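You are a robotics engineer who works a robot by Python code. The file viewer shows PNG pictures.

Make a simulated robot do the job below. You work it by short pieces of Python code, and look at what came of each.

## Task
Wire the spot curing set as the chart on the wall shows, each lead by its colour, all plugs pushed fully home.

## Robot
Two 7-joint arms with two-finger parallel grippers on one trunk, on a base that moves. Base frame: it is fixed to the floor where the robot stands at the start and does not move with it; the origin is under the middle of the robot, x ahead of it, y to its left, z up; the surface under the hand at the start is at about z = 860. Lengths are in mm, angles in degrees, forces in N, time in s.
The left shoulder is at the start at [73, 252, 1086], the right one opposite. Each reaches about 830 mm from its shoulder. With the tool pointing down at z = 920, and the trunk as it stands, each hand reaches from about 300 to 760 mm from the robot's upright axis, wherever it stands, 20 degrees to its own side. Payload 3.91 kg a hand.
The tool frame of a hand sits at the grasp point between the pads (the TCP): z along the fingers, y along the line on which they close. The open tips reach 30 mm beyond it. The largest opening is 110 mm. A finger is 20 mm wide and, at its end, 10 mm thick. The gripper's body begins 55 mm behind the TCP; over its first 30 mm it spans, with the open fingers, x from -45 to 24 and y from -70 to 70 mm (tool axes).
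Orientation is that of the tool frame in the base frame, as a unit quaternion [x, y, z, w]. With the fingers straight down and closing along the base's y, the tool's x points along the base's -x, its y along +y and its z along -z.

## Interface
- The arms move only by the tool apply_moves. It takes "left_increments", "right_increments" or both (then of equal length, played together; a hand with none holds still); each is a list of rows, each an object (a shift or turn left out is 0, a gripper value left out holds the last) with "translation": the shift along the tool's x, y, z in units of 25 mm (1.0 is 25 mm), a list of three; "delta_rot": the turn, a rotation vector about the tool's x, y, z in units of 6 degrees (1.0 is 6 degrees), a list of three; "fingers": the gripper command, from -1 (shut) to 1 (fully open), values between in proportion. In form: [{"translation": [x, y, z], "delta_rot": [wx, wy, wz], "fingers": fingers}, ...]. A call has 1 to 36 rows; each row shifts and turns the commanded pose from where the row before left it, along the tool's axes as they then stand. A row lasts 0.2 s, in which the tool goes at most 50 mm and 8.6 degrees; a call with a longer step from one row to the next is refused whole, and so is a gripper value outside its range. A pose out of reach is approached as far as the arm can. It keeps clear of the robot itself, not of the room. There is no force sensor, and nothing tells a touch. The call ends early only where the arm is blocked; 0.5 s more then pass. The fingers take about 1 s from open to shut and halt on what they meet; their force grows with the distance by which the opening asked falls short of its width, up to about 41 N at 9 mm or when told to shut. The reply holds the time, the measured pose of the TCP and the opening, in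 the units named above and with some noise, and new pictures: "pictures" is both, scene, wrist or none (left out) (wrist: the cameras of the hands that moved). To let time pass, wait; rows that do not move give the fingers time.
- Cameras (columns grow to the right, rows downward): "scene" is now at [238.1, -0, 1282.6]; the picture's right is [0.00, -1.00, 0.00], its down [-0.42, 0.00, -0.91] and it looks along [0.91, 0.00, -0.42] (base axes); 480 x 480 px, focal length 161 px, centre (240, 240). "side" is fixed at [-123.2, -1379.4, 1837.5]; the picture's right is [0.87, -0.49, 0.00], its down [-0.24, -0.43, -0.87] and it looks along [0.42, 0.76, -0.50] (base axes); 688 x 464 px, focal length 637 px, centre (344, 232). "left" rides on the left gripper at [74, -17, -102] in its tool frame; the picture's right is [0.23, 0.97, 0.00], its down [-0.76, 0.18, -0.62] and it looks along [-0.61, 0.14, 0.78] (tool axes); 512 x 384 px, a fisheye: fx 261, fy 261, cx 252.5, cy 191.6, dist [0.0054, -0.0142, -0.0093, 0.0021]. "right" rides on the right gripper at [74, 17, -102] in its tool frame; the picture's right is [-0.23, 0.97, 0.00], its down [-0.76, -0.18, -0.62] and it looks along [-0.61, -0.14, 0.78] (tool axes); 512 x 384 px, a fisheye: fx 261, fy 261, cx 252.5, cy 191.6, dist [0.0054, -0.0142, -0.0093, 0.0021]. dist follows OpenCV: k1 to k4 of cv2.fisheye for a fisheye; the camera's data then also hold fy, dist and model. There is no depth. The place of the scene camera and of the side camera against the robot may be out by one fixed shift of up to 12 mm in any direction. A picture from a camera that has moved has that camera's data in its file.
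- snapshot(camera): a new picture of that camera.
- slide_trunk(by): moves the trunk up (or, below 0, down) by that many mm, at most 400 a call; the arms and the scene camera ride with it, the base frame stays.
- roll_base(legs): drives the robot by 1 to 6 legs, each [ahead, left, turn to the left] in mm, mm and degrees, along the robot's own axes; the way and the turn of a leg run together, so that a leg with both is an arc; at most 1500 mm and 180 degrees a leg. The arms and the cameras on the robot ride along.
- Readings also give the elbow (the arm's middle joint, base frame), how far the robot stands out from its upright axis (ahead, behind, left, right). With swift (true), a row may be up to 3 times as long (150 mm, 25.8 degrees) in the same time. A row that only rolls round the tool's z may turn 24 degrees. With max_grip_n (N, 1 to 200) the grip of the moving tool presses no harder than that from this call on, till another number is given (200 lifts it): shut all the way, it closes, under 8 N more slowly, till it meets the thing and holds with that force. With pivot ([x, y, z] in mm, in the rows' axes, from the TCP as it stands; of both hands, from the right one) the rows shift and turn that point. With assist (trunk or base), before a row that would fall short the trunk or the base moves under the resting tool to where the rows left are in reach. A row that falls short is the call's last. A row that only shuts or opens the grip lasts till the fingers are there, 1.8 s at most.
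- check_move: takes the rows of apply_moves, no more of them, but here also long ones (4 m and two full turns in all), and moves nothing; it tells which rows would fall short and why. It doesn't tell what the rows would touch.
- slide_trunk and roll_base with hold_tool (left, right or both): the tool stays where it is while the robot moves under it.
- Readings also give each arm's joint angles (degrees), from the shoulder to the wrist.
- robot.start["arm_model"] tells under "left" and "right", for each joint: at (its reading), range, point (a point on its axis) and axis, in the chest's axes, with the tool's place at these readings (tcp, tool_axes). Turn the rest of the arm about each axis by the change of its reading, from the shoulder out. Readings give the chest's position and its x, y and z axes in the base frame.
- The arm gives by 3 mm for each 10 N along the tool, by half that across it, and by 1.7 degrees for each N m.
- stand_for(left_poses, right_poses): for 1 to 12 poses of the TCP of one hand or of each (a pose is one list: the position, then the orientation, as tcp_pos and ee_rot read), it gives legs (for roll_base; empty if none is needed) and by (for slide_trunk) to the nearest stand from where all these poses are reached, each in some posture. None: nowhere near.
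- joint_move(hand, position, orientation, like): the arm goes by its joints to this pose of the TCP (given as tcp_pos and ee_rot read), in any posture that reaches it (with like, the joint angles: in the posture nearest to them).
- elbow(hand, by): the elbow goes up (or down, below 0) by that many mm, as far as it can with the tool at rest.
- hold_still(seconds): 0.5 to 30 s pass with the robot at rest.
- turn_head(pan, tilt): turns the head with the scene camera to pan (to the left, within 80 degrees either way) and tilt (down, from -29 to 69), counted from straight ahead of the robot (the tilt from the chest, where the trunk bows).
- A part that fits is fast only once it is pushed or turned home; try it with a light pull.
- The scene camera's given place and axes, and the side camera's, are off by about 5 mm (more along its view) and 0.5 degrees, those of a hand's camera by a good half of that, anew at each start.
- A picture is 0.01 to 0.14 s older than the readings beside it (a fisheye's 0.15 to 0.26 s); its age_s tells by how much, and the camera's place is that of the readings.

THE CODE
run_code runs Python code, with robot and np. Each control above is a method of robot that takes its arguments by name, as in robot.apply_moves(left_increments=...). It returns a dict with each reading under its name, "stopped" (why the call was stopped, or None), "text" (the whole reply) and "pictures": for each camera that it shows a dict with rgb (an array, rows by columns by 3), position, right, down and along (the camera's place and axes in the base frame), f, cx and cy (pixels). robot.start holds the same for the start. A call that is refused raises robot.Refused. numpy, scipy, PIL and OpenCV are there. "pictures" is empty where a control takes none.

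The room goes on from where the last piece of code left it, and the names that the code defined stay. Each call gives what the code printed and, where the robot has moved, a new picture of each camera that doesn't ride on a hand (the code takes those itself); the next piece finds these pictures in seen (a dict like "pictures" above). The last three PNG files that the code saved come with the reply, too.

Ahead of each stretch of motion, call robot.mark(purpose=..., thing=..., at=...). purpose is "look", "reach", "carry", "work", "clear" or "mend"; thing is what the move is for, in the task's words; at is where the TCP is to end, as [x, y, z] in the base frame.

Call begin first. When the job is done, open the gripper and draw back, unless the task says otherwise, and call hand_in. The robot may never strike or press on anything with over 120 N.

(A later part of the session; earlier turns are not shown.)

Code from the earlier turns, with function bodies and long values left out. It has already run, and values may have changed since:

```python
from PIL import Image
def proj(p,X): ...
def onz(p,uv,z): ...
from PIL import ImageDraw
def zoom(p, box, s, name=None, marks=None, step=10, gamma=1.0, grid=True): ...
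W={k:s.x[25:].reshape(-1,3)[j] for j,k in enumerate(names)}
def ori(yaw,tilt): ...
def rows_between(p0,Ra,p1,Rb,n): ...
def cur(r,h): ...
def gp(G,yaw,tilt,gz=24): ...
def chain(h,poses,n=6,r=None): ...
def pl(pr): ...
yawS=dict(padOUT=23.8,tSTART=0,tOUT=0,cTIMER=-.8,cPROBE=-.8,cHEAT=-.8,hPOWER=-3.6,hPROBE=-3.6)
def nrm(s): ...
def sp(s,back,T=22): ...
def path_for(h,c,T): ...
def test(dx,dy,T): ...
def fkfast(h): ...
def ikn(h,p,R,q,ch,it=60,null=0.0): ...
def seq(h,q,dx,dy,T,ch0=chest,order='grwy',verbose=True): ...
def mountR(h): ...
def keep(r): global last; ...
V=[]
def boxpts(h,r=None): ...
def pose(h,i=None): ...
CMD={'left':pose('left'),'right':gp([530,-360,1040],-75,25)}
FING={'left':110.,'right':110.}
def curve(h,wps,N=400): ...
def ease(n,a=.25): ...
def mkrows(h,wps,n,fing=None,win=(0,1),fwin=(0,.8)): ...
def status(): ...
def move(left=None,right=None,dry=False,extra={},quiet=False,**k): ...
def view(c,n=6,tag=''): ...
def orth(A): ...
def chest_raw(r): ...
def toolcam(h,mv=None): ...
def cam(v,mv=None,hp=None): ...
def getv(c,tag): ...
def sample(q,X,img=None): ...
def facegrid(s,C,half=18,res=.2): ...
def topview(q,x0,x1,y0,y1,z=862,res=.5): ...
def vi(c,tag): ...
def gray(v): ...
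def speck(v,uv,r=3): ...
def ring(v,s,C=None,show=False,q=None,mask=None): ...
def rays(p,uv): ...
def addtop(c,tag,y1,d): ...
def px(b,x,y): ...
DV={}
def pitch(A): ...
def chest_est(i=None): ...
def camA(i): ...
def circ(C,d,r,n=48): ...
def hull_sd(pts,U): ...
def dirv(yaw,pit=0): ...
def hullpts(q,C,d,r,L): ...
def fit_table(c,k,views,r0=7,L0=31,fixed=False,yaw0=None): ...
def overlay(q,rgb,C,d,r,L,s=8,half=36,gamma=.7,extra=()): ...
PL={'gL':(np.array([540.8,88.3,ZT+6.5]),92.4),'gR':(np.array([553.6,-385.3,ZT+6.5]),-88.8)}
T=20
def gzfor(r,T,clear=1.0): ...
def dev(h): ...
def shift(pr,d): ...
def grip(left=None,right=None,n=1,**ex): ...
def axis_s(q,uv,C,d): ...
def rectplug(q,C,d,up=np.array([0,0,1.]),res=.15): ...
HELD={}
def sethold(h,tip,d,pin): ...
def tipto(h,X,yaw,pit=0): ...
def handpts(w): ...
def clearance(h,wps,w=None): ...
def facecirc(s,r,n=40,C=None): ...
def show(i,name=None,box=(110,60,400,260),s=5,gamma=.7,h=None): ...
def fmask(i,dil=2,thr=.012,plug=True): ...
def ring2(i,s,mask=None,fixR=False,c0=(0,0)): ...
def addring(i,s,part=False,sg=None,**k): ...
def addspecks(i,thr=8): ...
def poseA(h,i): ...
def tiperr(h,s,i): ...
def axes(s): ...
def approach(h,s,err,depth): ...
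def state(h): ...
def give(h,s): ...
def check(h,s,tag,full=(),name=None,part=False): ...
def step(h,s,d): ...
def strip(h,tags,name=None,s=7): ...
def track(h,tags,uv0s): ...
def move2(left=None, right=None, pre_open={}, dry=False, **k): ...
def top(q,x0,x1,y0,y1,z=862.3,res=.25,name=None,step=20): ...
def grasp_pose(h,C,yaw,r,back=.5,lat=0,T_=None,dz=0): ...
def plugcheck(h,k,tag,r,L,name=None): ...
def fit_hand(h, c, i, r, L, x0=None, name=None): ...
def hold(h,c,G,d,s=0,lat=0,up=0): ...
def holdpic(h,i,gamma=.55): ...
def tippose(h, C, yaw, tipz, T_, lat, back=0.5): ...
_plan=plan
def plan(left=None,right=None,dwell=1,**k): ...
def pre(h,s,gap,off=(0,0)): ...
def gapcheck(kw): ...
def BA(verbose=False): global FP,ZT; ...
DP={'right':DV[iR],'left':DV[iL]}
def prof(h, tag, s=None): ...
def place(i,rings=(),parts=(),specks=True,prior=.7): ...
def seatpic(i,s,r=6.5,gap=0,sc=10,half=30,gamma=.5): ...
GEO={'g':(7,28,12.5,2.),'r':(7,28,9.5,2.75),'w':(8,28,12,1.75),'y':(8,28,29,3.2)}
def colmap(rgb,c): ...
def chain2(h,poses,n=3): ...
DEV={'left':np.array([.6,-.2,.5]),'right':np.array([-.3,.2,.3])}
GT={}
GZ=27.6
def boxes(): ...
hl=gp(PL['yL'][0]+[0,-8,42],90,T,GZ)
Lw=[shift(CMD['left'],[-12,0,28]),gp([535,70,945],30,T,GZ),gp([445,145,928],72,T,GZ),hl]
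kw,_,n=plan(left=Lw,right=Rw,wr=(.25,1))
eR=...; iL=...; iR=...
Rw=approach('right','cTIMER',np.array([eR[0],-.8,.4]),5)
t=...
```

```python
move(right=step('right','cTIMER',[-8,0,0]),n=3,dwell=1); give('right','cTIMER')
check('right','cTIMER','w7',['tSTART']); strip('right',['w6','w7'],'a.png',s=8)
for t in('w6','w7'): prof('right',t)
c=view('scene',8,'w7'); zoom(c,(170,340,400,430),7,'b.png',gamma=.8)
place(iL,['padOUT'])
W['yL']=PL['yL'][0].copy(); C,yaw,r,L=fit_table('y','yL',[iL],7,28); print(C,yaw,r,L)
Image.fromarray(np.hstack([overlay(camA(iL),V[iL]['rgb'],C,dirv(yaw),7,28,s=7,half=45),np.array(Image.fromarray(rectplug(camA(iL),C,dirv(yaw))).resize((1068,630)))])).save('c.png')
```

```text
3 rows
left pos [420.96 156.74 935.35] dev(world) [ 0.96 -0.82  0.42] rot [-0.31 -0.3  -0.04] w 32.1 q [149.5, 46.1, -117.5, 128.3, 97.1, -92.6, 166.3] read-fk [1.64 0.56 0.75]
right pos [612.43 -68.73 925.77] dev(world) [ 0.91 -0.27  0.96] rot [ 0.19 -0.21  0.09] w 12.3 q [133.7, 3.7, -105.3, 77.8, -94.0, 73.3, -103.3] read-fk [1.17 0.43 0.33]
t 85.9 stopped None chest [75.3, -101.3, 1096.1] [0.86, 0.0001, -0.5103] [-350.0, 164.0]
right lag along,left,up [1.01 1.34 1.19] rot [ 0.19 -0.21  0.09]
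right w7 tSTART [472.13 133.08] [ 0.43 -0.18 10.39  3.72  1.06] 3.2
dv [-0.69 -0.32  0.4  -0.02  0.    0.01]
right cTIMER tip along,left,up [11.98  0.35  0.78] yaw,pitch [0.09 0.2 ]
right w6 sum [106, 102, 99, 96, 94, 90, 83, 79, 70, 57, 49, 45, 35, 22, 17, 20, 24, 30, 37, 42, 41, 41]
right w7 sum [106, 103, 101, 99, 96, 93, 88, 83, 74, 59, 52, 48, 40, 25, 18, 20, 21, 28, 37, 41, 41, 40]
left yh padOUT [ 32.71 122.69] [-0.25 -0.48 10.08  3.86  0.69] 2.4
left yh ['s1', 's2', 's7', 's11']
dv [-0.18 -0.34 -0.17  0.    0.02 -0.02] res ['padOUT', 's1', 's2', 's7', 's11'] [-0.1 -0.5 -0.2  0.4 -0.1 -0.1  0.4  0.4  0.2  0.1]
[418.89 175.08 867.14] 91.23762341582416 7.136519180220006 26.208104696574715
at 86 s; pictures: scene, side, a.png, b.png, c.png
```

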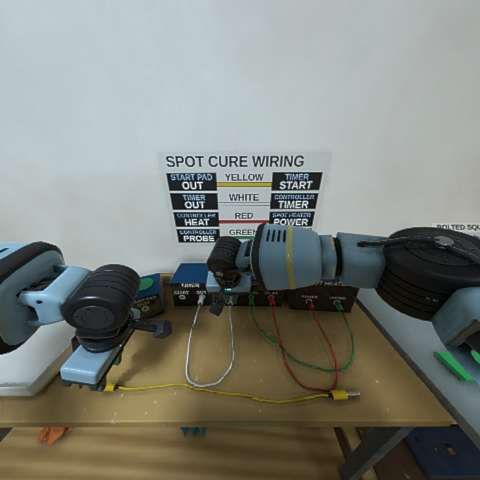

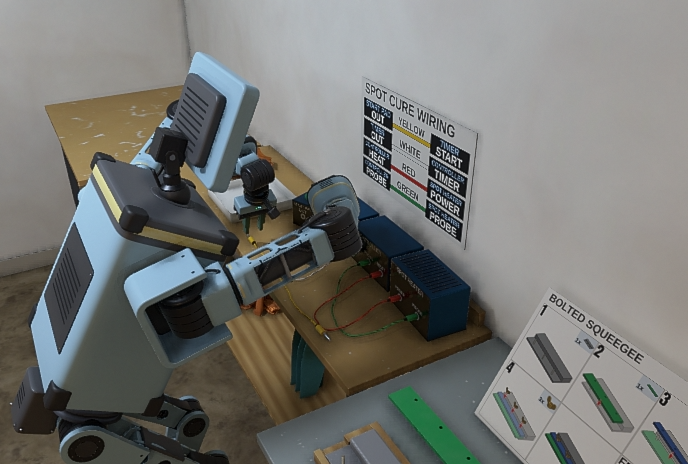

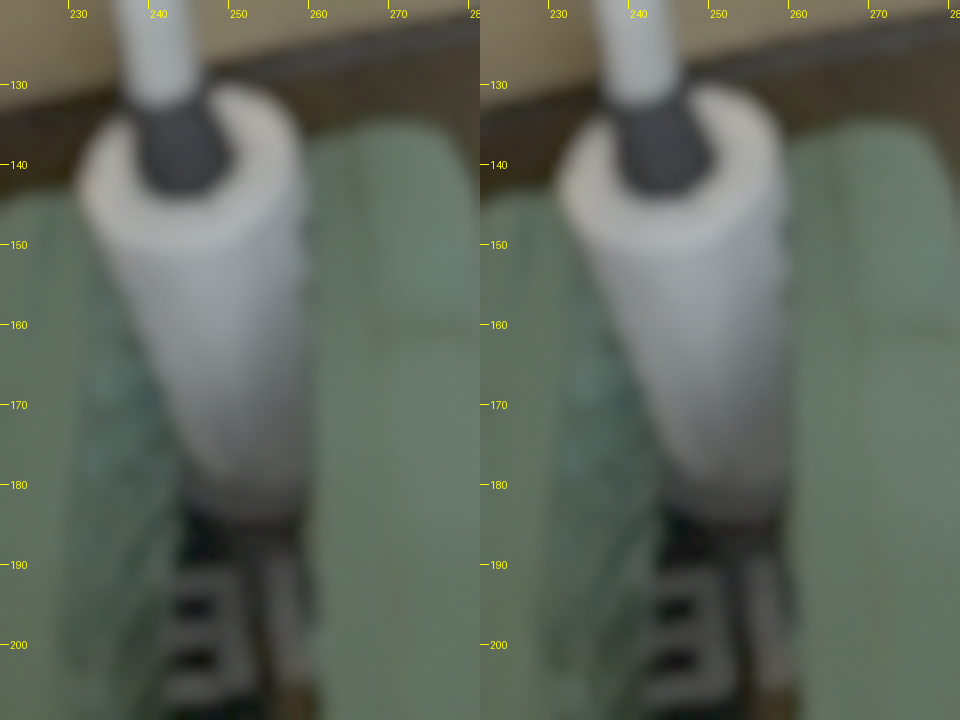

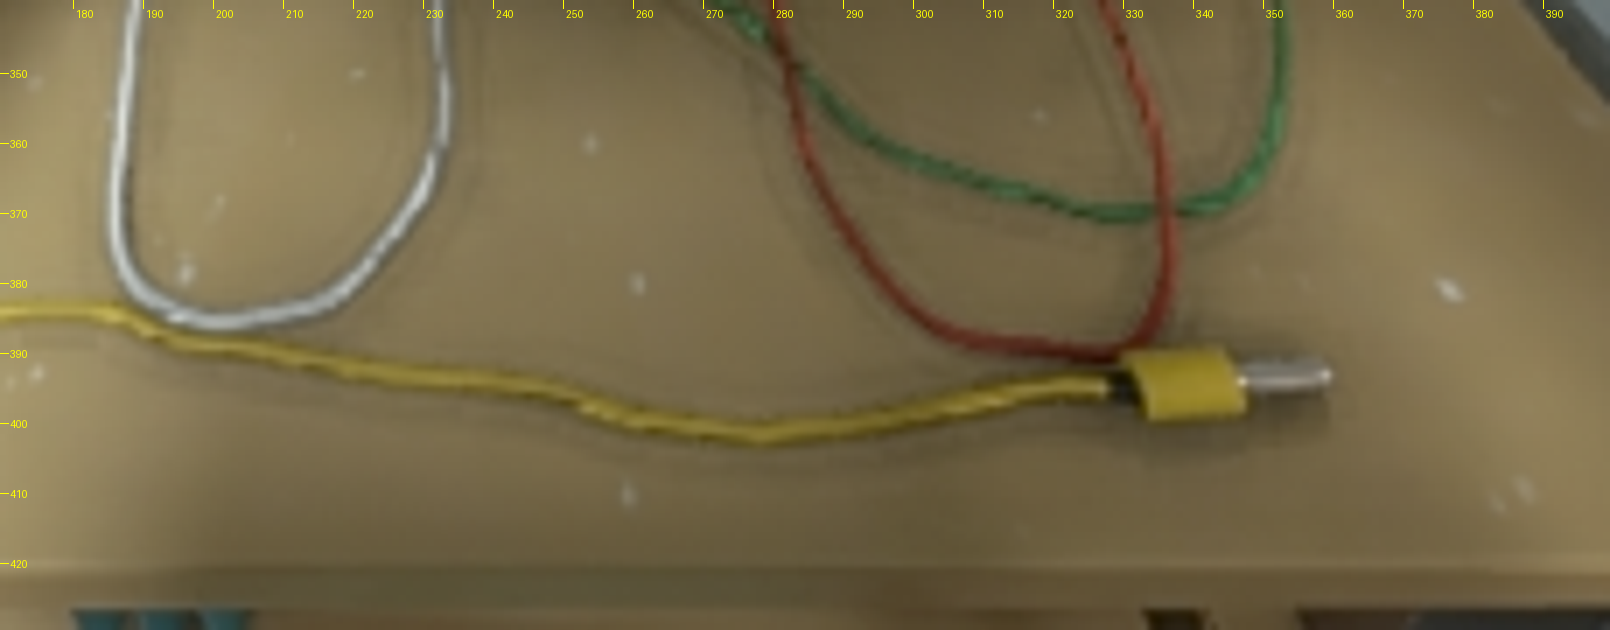

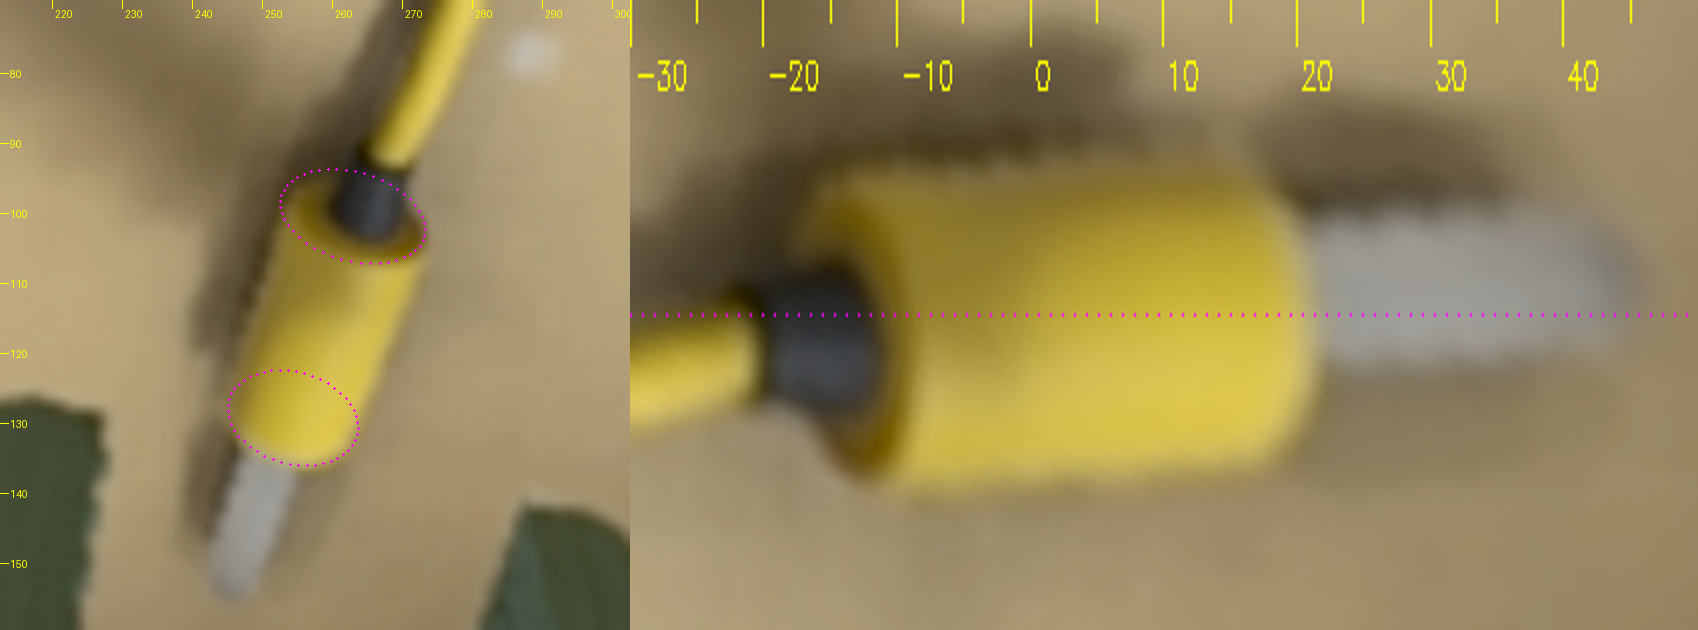

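```python
GEO['y']=(7,28,30,3.2); GZ=gzfor(7,T)
PL['yL']=(np.array([419.0,175.3,867.]),88.0)
s1_=cam(getv('scene','w7')); print(onz(s1_,px((170,340,7),1186,384),867),onz(s1_,px((170,340,7),1330,375),867),onz(s1_,px((170,340,7),638,284),860),W['s4'])
PL['yR']=(np.array([405.5,-296,867.]),-86.)
DEV['left']=np.array([.6,-.4,.6])
gl=grasp_pose('left',*PL['yL'],7,back=.3)
hr=gp(PL['yR'][0]+[0,6,38],-86,T,GZ)
Rw=[shift(CMD['right'],[-12,0,28]),gp([535,-150,950],-28,T,GZ),gp([435,-262,932],-70,T,GZ),hr]
Lw=[shift(gl,[0,-1,14]),gl]
print(clearance('right',Rw,32))
kw,_,n=plan(left=Lw,right=Rw,wl=(.5,1)); gapcheck(kw)
t=robot.check_move(**kw)['text']
robot.mark(purpose='clear',thing='white plug in CONTROLLER TIMER',at=[float(x) for x in Rw[0][0]])
if 'every row' in t:
    grip(right=32); HELD.clear()
    robot.mark(purpose='reach',thing='yellow lead, both plugs',at=[float(x) for x in gl[0]])
    move(left=Lw,right=Rw,wl=(.5,1),dwell=2,fr=22,fwr=(.4,.9))
    view('right',8,'yh'); iR=len(V)-1; view('left',8,'yd'); iL=len(V)-1
    p,R=pose('left'); print('tip z',(p+R@[10,0,30])[2],R.T@(PL['yL'][0]-p))
    place(iR,[],['hPOWER','hPROBE'])
    show(iR,'a.png',box=(0,0,512,260),s=3); top(camA(iR),360,500,-380,-220,name='b.png',res=.15)
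    Image.fromarray(overlay(camA(iL),V[iL]['rgb'],PL['yL'][0],dirv(88),7,28,s=7,half=55,extra=[circ(PL['yL'][0]+dirv(88)*42,dirv(88),3.2,16)])).save('c.png')
else: print(t)
```

```text
[ 404.36 -297.68  867.  ] [ 406.28 -340.21  867.  ] [ 431.41 -144.2   860.  ] [ 431.56 -143.96  860.04]
(3.6, 'c', np.float64(0.0), [-10.0, 10.0, 30.0])
[(278, 73), (275, 72), (271, 71), (270, 71), (275, 75), (286, 83), (299, 93), (310, 102), (321, 111), (334, 121), (347, 131), (362, 143), (378, 154), (392, 166), (404, 177), (412, 185), (419, 191), (423, 196), (425, 198), (425, 198)]
left pos [421.   156.71 935.25] dev(world) [ 1.   -0.85  0.32] rot [-0.31 -0.3  -0.04] w 32.1 q [149.5, 46.1, -117.5, 128.3, 97.1, -92.6, 166.3] read-fk [1.4  0.59 0.75]
right pos [611.53 -69.52 923.39] dev(world) [ 0.01 -1.07 -1.42] rot [ 0.07 -0.29  0.03] w 32.2 q [133.6, 3.8, -105.5, 78.2, -94.3, 73.2, -102.9] read-fk [ 0.27  0.52 -0.19]
t 86.5 stopped None chest [75.2, -101.3, 1096.1] [0.86, 0.0, -0.5104] [-350.0, 164.0]
19 rows
left pos [419.22 164.92 891.49] dev(world) [ 1.16 -1.16 -0.52] rot [-0.36 -0.28  0.09] w 31.9 q [144.3, 47.1, -120.5, 129.5, 89.5, -89.3, 166.4] read-fk [-0.12 -0.22 -0.39]
right pos [ 404.57 -282.14  929.05] dev(world) [-0.28 -1.44 -1.56] rot [ 0.11  0.07 -0.11] w 22.2 q [146.6, 32.5, -113.5, 127.7, -79.2, 90.0, -5.1] read-fk [-0.57  0.34  0.85]
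t 90.8 stopped None chest [75.1, -101.4, 1096.6] [0.8603, 0.0, -0.5098] [-350.0, 164.0]
tip z 859.87777810576 [-1.53  0.7  26.55]
right yh hPOWER [497.3  144.09] [-1.35  0.03 10.2   3.32  0.81] 7.7
right yh hPROBE [458.44 194.68] [-5.21 -2.69 10.2   2.6   1.78] 3.0
right yh ['s14', 's22']
dv [ 0.53 -1.41 -0.16  0.01  0.01 -0.03] res ['hPOWER', 'hPROBE', 's14', 's22'] [-0.4  0.3 -8.2 -0.4  1.4 -0.2  0.9  0.2]
at 91 s; pictures: scene, side, a.png, b.png, c.png
```

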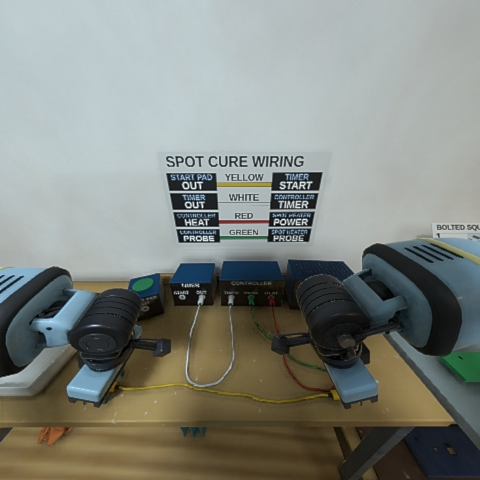

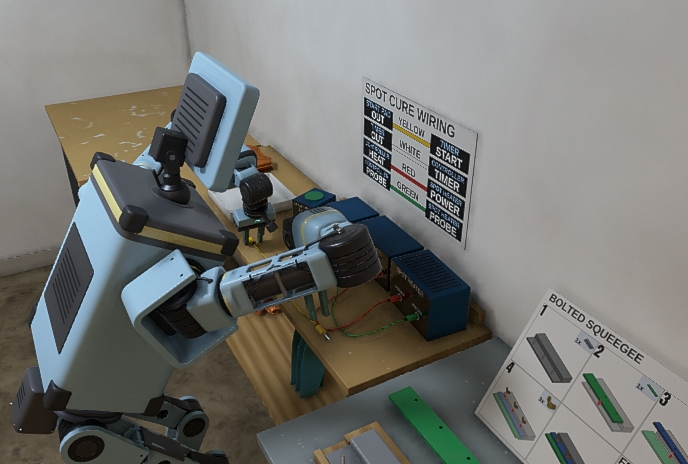

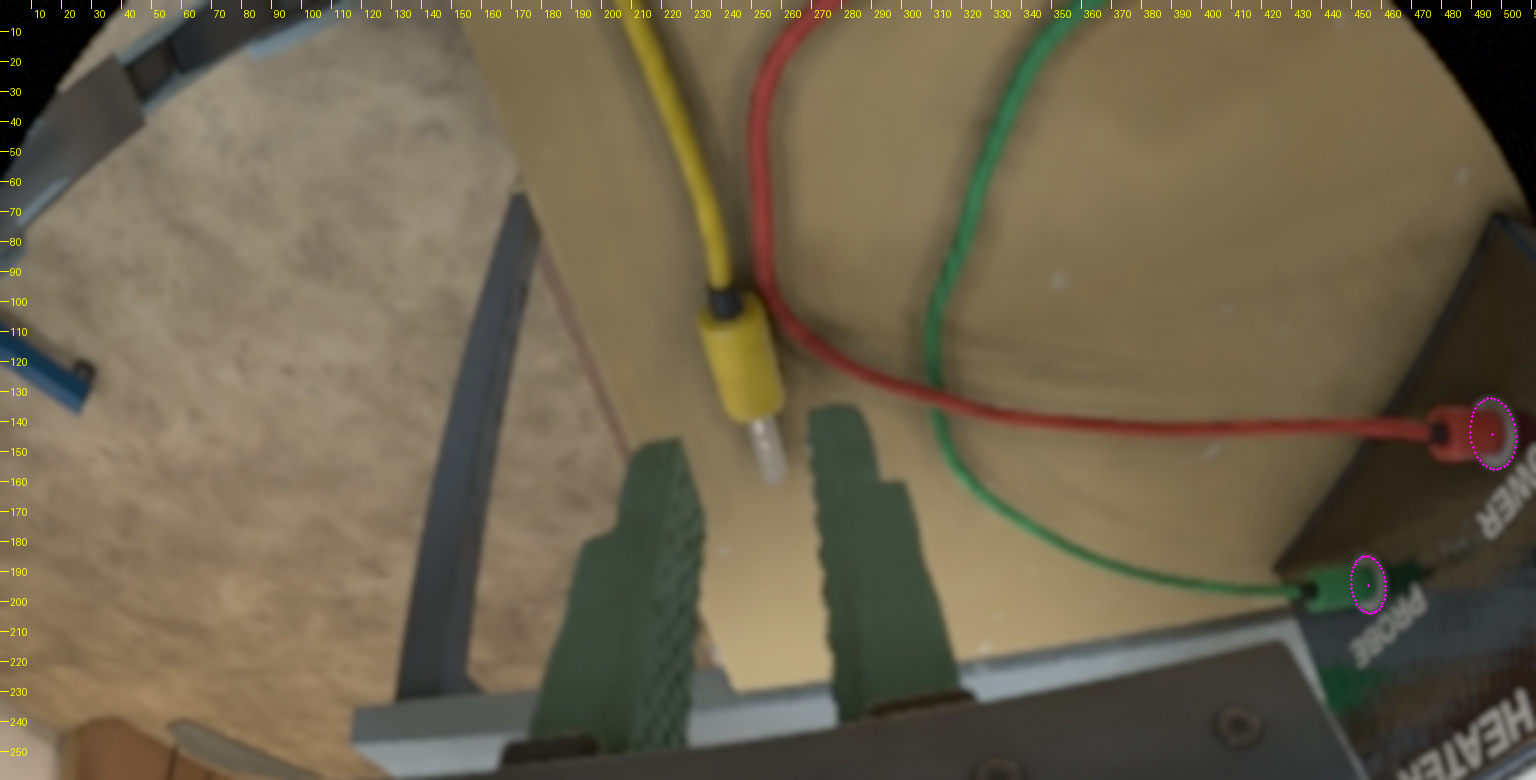

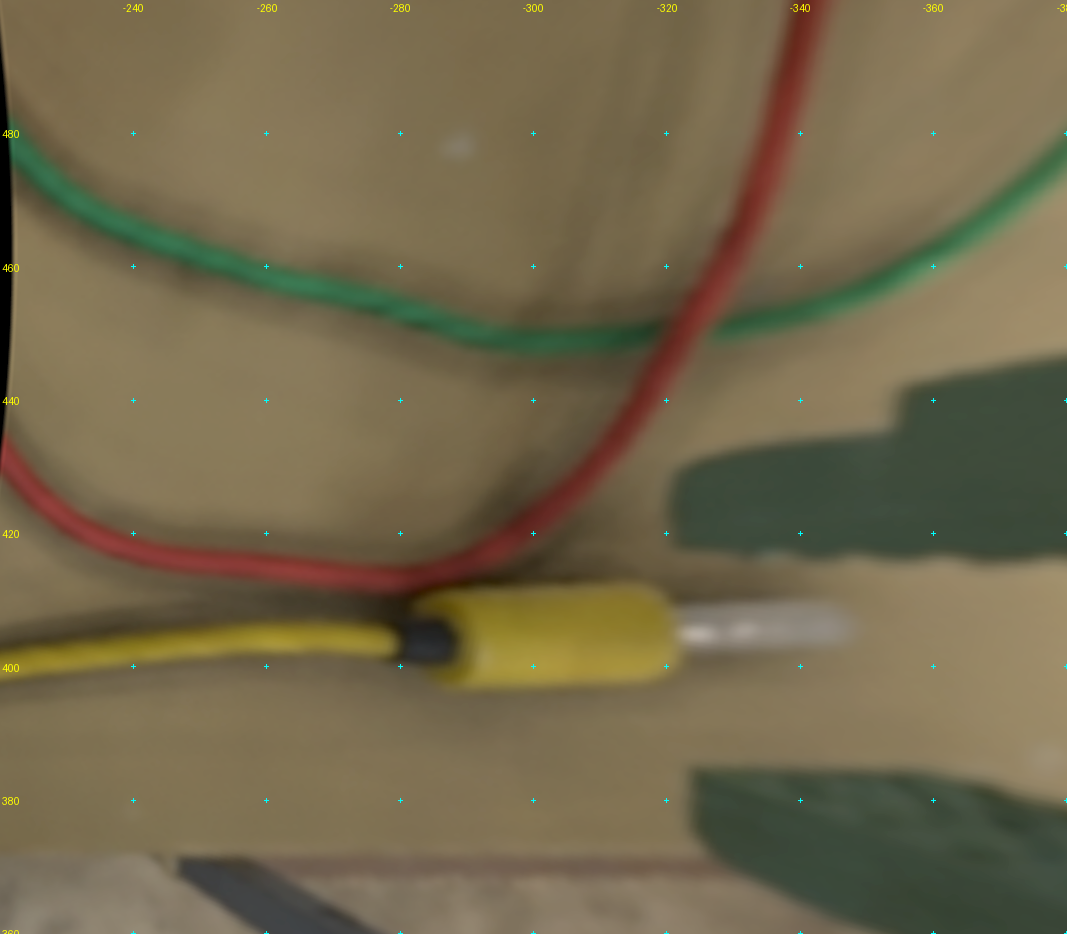

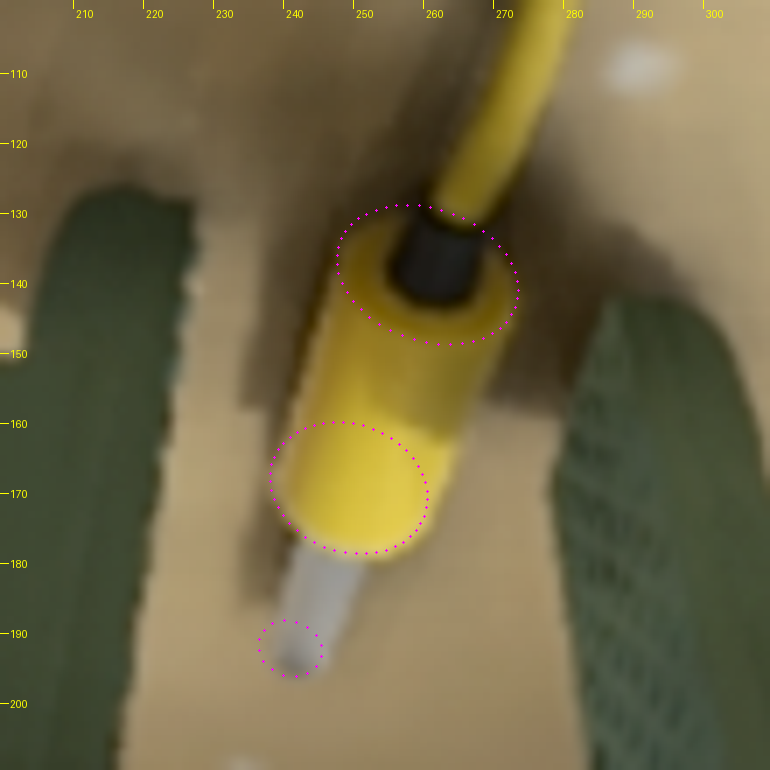

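```python
place(iR,[],['hPOWER'])
W['yR']=np.array([404.5,-298,867.]); C,yaw,r,L=fit_table('y','yR',[iR],7,28,yaw0=-87.5,fixed=True); print(C,yaw,r,L)
Image.fromarray(np.array(Image.fromarray(rectplug(camA(iR),np.array([404.7,-298,867.]),dirv(-87.5))).resize((1068,374)))).save('b.png')
PL['yR']=(np.array([404.7,-298,867.]),-87.5)
DEV['right']=np.array([0,-.6,-.2])
g0=grasp_pose('right',*PL['yR'],7,back=-21,lat=-1.5,dz=.6); g1=grasp_pose('right',*PL['yR'],7,back=.8,lat=-1.5,dz=.3)
robot.mark(purpose='reach',thing='yellow lead, right plug',at=[float(x) for x in g1[0]])
kw1,_,_=_plan(right=[shift(g0,[0,2,12]),g0],n=5); c0=CMD['right']; CMD['right']=g0; kw2,_,_=plan(right=[g1],n=4,dwell=2); CMD['right']=c0
rows=kw1['right_increments']+kw2['right_increments']
t=robot.check_move(right_increments=rows)['text']; print(t)
if 'every row' in t:
    keep(robot.apply_moves(right_increments=rows)); CMD['right']=g1; status()
    view('right',8,'yd'); iR=len(V)-1; p,R=pose('right'); print('tip z',(p+R@[10,0,30])[2],R.T@(PL['yR'][0]-p))
    Image.fromarray(overlay(camA(iR),V[iR]['rgb'],PL['yR'][0],dirv(-87.5),7,28,s=7,half=70,extra=[circ(PL['yR'][0]+dirv(-87.5)*42,dirv(-87.5),3.2,16)])).save('a.png')
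```

```text
right yh hPOWER [497.3  144.09] [-1.35  0.03 10.2   3.32  0.81] 7.7
right yh ['s14', 's22']
dv [ 0.56 -1.17  0.1  -0.   -0.   -0.02] res ['hPOWER', 's14', 's22'] [-1.3  0.2  0.9 -0.3  0.5  0.3]
[ 405.81 -294.6   867.19] -92.20404157095204 7.193808599286957 27.99968517212575
every row is in reach
left pos [418.65 165.06 891.15] dev(world) [ 0.59 -1.03 -0.86] rot [-0.26 -0.21  0.01] w 31.9 q [144.3, 47.1, -120.5, 129.6, 89.5, -89.4, 166.4] read-fk [ 0.45 -0.36  0.05]
right pos [ 402.55 -287.93  892.7 ] dev(world) [-0.21 -0.58 -0.41] rot [ 0.17  0.12 -0.06] w 22.2 q [142.9, 32.5, -116.8, 128.3, -84.2, 87.3, -2.2] read-fk [ 1.15 -0.07 -0.7 ]
t 93.1 stopped None chest [75.1, -101.4, 1096.3] [0.8601, 0.0, -0.5101] [-350.0, 164.0]
tip z 861.0867635171613 [-0.83  1.77 27.62]
at 93 s; pictures: scene, side, b.png, a.png
```

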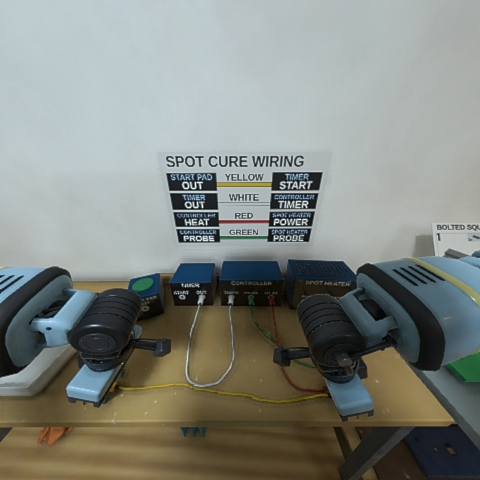

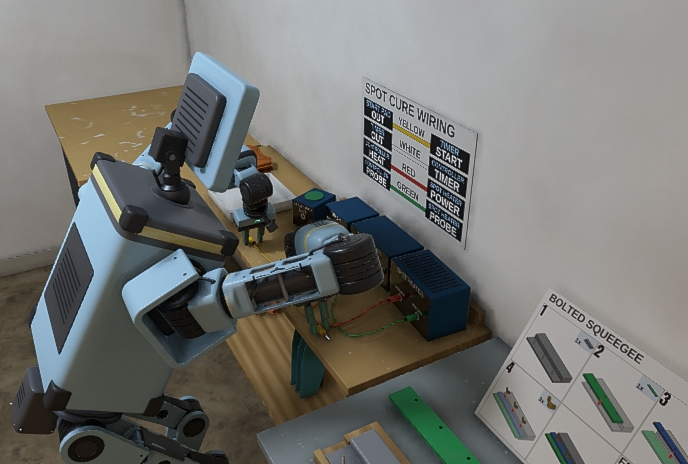

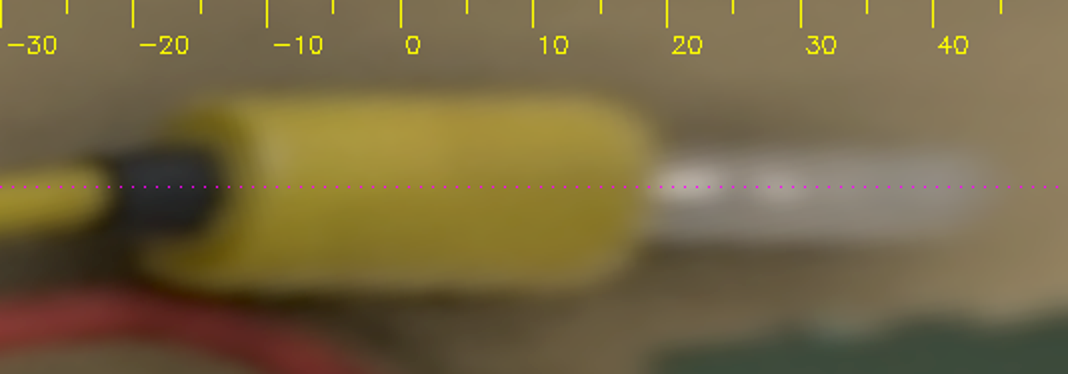

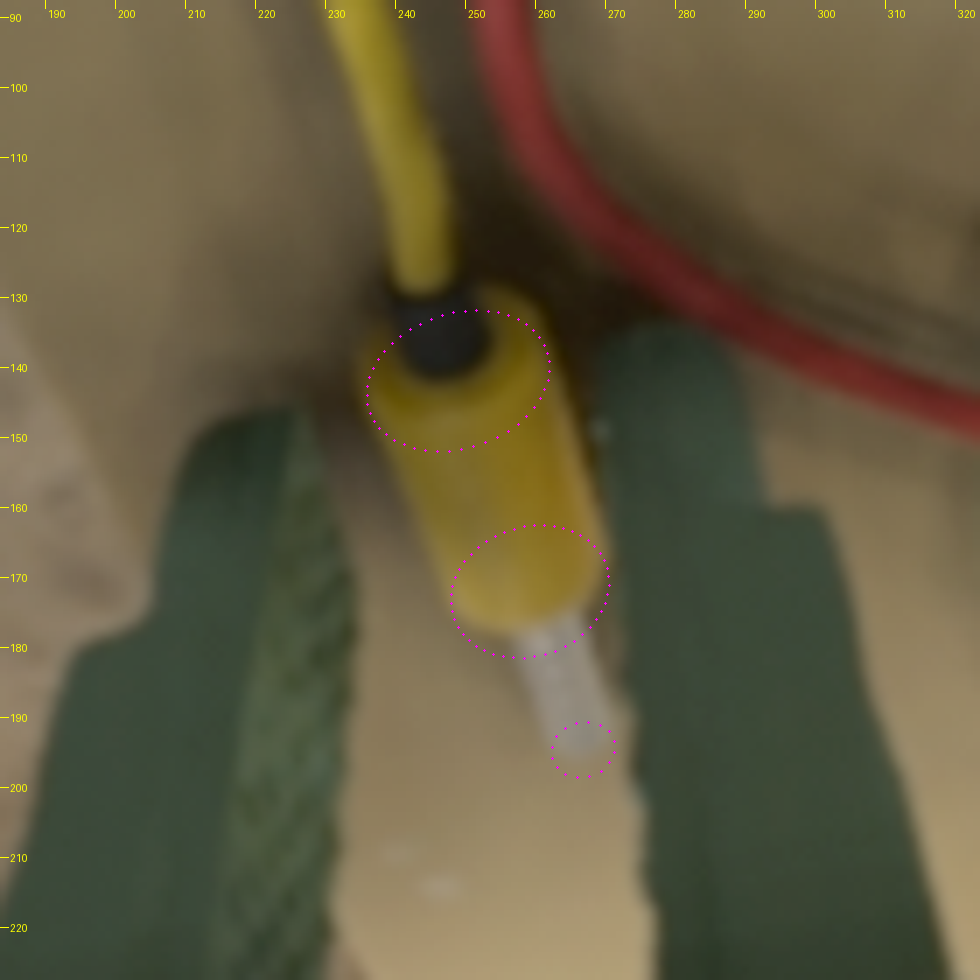

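```python
g2=shift(CMD['right'],-dirv(-87.5)*3.2+[.5,0,0])
rr=mkrows('right',[g2],1)+[dict(translation=[0,0,0],fingers=float(18/55-1))]+[dict(fingers=-1.)]*2
ll=mkrows('left',[shift(CMD['left'],[0,0,.6])],1,fing=26)+[dict(translation=[0,0,0],fingers=float(20/55-1))]+[dict(fingers=-1.)]*2
keep(robot.apply_moves(left_increments=ll,right_increments=rr)); CMD['right']=g2; CMD['left']=shift(CMD['left'],[0,0,.6]); FING.update(left=0,right=0); status()
for h in('left','right'):
    view(h,8,'yc'); GT[h]=fit_hand(h,'y',len(V)-1,7,28); print(GT[h]); hold(h,'y',*GT[h],s=0)
def holdpic(h,i,gamma=.55):
    H=HELD[h]; C=H['tip']-H['d']*(H['pin']+H['L']/2); q=toolcam(h); c=proj(q,C+H['d']*8)[0].round().astype(int); half=44; s=9; box=(c[0]-half,c[1]-half,c[0]+half,c[1]+half)
    im=zoom(V[i],box,s,gamma=gamma); dr=ImageDraw.Draw(im)
    for pts in [circ(C-H['d']*14,H['d'],H['r']),circ(C+H['d']*14,H['d'],H['r']),circ(H['tip']-H['d']*2,H['d'],H['pr'],20)]:
        for u in (proj(q,pts)-box[:2]+.5)*s: dr.ellipse([u[0]-1,u[1]-1,u[0]+1,u[1]+1],fill=(255,0,255))
    return np.array(im)
Image.fromarray(np.hstack([holdpic(h,vi(h,'yc')) for h in('left','right')])).save('a.png')
```

```text
left pos [419.13 165.74 892.2 ] dev(world) [ 1.06 -0.34 -0.41] rot [-0.3  -0.3  -0.02] w 12.2 q [144.4, 47.3, -120.4, 129.6, 89.5, -89.5, 166.2] read-fk [ 0.17 -1.34  0.6 ]
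right pos [ 402.53 -284.    892.64] dev(world) [-0.59  0.15 -0.47] rot [ 0.17  0.09 -0.05] w 12.5 q [142.7, 31.8, -116.5, 128.0, -84.0, 87.3, -1.8] read-fk [-0.03 -0.7  -0.34]
t 94.4 stopped None chest [75.1, -101.4, 1096.3] [0.8601, 0.0, -0.5101] [-350.0, 164.0]
(array([ 0.  , -0.  , 26.77]), array([-0.94,  0.  ,  0.34]))
(array([-0.  ,  0.  , 27.25]), array([-0.94,  0.  ,  0.34]))
at 94 s; pictures: scene, side, a.png
```

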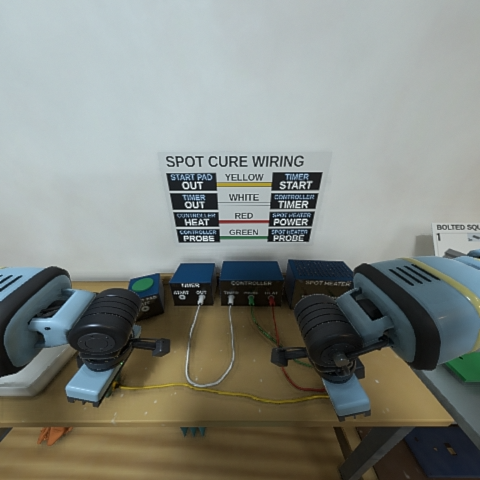

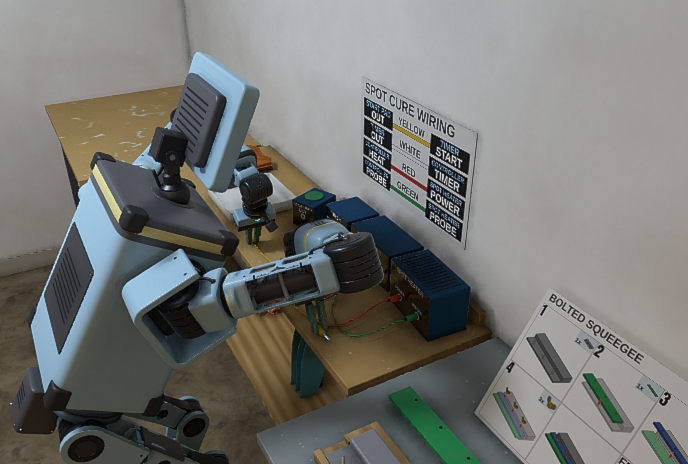

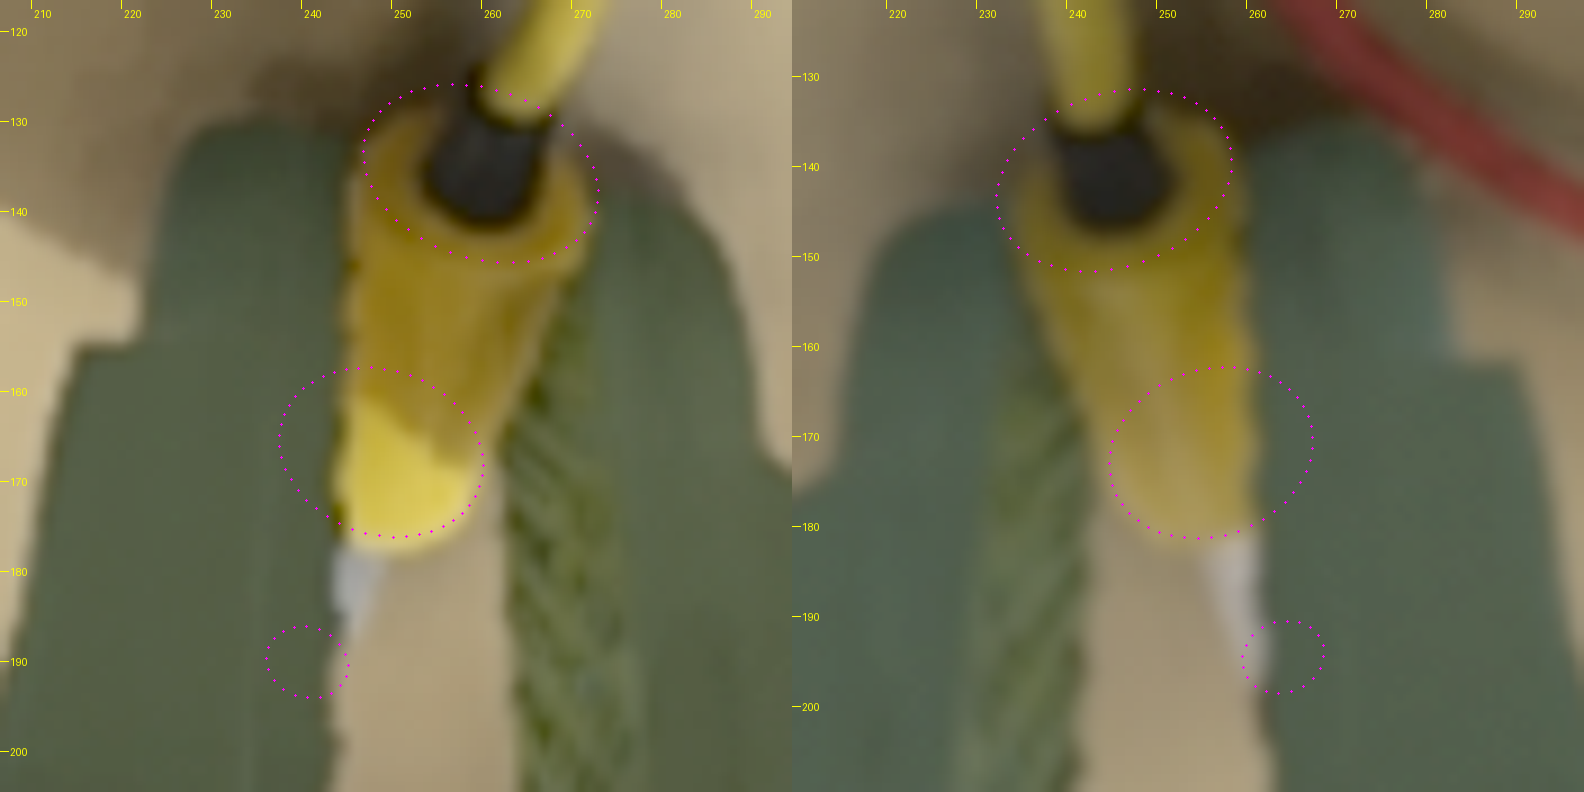

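```python
status()
print(HELD); print(GT); print(T,GZ); print({k:np.round(v,1).tolist() for k,v in W.items()})
```

```text
left pos [419.13 165.74 892.2 ] dev(world) [ 1.06 -0.34 -0.41] rot [-0.3  -0.3  -0.02] w 12.2 q [144.4, 47.3, -120.4, 129.6, 89.5, -89.5, 166.2] read-fk [ 0.17 -1.34  0.6 ]
right pos [ 402.53 -284.    892.64] dev(world) [-0.59  0.15 -0.47] rot [ 0.17  0.09 -0.05] w 12.5 q [142.7, 31.8, -116.5, 128.0, -84.0, 87.3, -1.8] read-fk [-0.03 -0.7  -0.34]
t 94.4 stopped None chest [75.1, -101.4, 1096.3] [0.8601, 0.0, -0.5101] [-350.0, 164.0]
{'left': {'tip': array([-41.42,   0.08,  41.61]), 'd': array([-0.94,  0.  ,  0.34]), 'pin': 30, 'pr': 3.2, 'r': 7, 'L': 28, 'c': 'y'}, 'right': {'tip': array([-41.39,   0.02,  42.17]), 'd': array([-0.94,  0.  ,  0.34]), 'pin': 30, 'pr': 3.2, 'r': 7, 'L': 28, 'c': 'y'}}
{'left': (array([ 0.  , -0.  , 26.77]), array([-0.94,  0.  ,  0.34])), 'right': (array([-0.  ,  0.  , 27.25]), array([-0.94,  0.  ,  0.34]))}
20 27.25463570780655
{'padOUT': [590.1, 183.2, 900.0], 'tSTART': [636.1, 89.5, 900.0], 'tOUT': [636.1, 25.5, 900.0], 'cTIMER': [635.0, -69.7, 900.0], 'cPROBE': [633.7, -133.9, 900.0], 'cHEAT': [632.4, -197.3, 900.0], 'hPOWER': [616.6, -313.3, 900.0], 'hPROBE': [611.0, -397.0, 900.0], 'pBL': [574.7, 225.4, 860.2], 'pBR': [608.4, 143.5, 861.0], 'pTL': [574.0, 223.6, 942.8], 'pTR': [608.6, 144.6, 942.4], 'tBL': [638.6, 122.6, 860.4], 'tBR': [638.1, -7.3, 860.2], 'tTL': [635.8, 120.0, 958.4], 'tTR': [636.3, -7.3, 958.7], 'cBL': [637.5, -33.9, 860.1], 'cBR': [634.9, -232.2, 860.2], 'cTL': [635.8, -33.5, 968.0], 'cTR': [633.2, -232.5, 967.3], 'hBL': [621.6, -261.1, 860.8], 'hBR': [608.8, -449.5, 861.3], 'hTL': [619.6, -261.2, 984.2], 'hTR': [609.2, -446.6, 982.9], 's1': [516.2, 186.7, 860.0], 's2': [455.1, 119.7, 860.0], 's3':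 [434.4, -2.6, 860.0], 's4': [431.6, -144.0, 860.0], 's5': [429.7, -394.4, 860.0], 's6': [397.4, 70.1, 860.0], 's7': [407.2, 143.1, 860.0], 'gL': [540.8, 88.3, 866.2], 'gR': [553.6, -385.3, 866.2], 'rL': [477.5, 208.4, 866.4], 'rR': [482.6, -205.5, 866.3], 'wL': [455.5, 41.0, 868.0], 'wR': [464.0, -431.0, 868.0], 'yL': [420.0, 175.0, 867.0], 'yR': [404.5, -298.0, 867.0], 's8': [381.2, 80.1, 860.0], 's9': [410.2, 35.3, 860.0], 's11': [540.2, 248.3, 860.0], 's13': [479.4, -480.7, 860.0], 's14': [545.0, -362.1, 860.1], 's20': [541.3, -215.9, 859.9], 's21': [541.5, -179.3, 860.0], 's22': [479.5, -290.8, 860.0]}
at 94 s; pictures: none, as the robot has not moved
```

```python
hold('left','y',*GT['left'],s=1.6,up=.2); hold('right','y',*GT['right'],s=1.0)
Image.fromarray(np.hstack([holdpic('left',vi('left','yc')),holdpic('right',vi('right','yc'))])).save('a.png')
sc=view('scene',4,'y0s'); sd=view('side',4,'y0d')
Image.fromarray(sc['rgb']).crop((120,200,380,400)).resize((1300,1000),Image.BICUBIC).save('b.png')
Image.fromarray(sd['rgb']).resize((1376,928),Image.BICUBIC).save('c.png')
print(last['robot x, y, heading'], CMD, DEV)
```

```text
[17.2, -99.7, 0.1] {'left': (array([418.06, 166.08, 892.61]), array([[-0.03, -1.  ,  0.01],
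       [-0.94,  0.03,  0.34],
       [-0.34, -0.  , -0.94]])), 'right': (array([ 403.12, -284.16,  893.11]), array([[-0.04,  1.  ,  0.01],
       [ 0.94,  0.04, -0.34],
       [-0.34,  0.  , -0.94]]))} {'left': array([ 0.6, -0.4,  0.6]), 'right': array([ 0. , -0.6, -0.2])}
at 94 s; pictures: a.png, b.png, c.png
```

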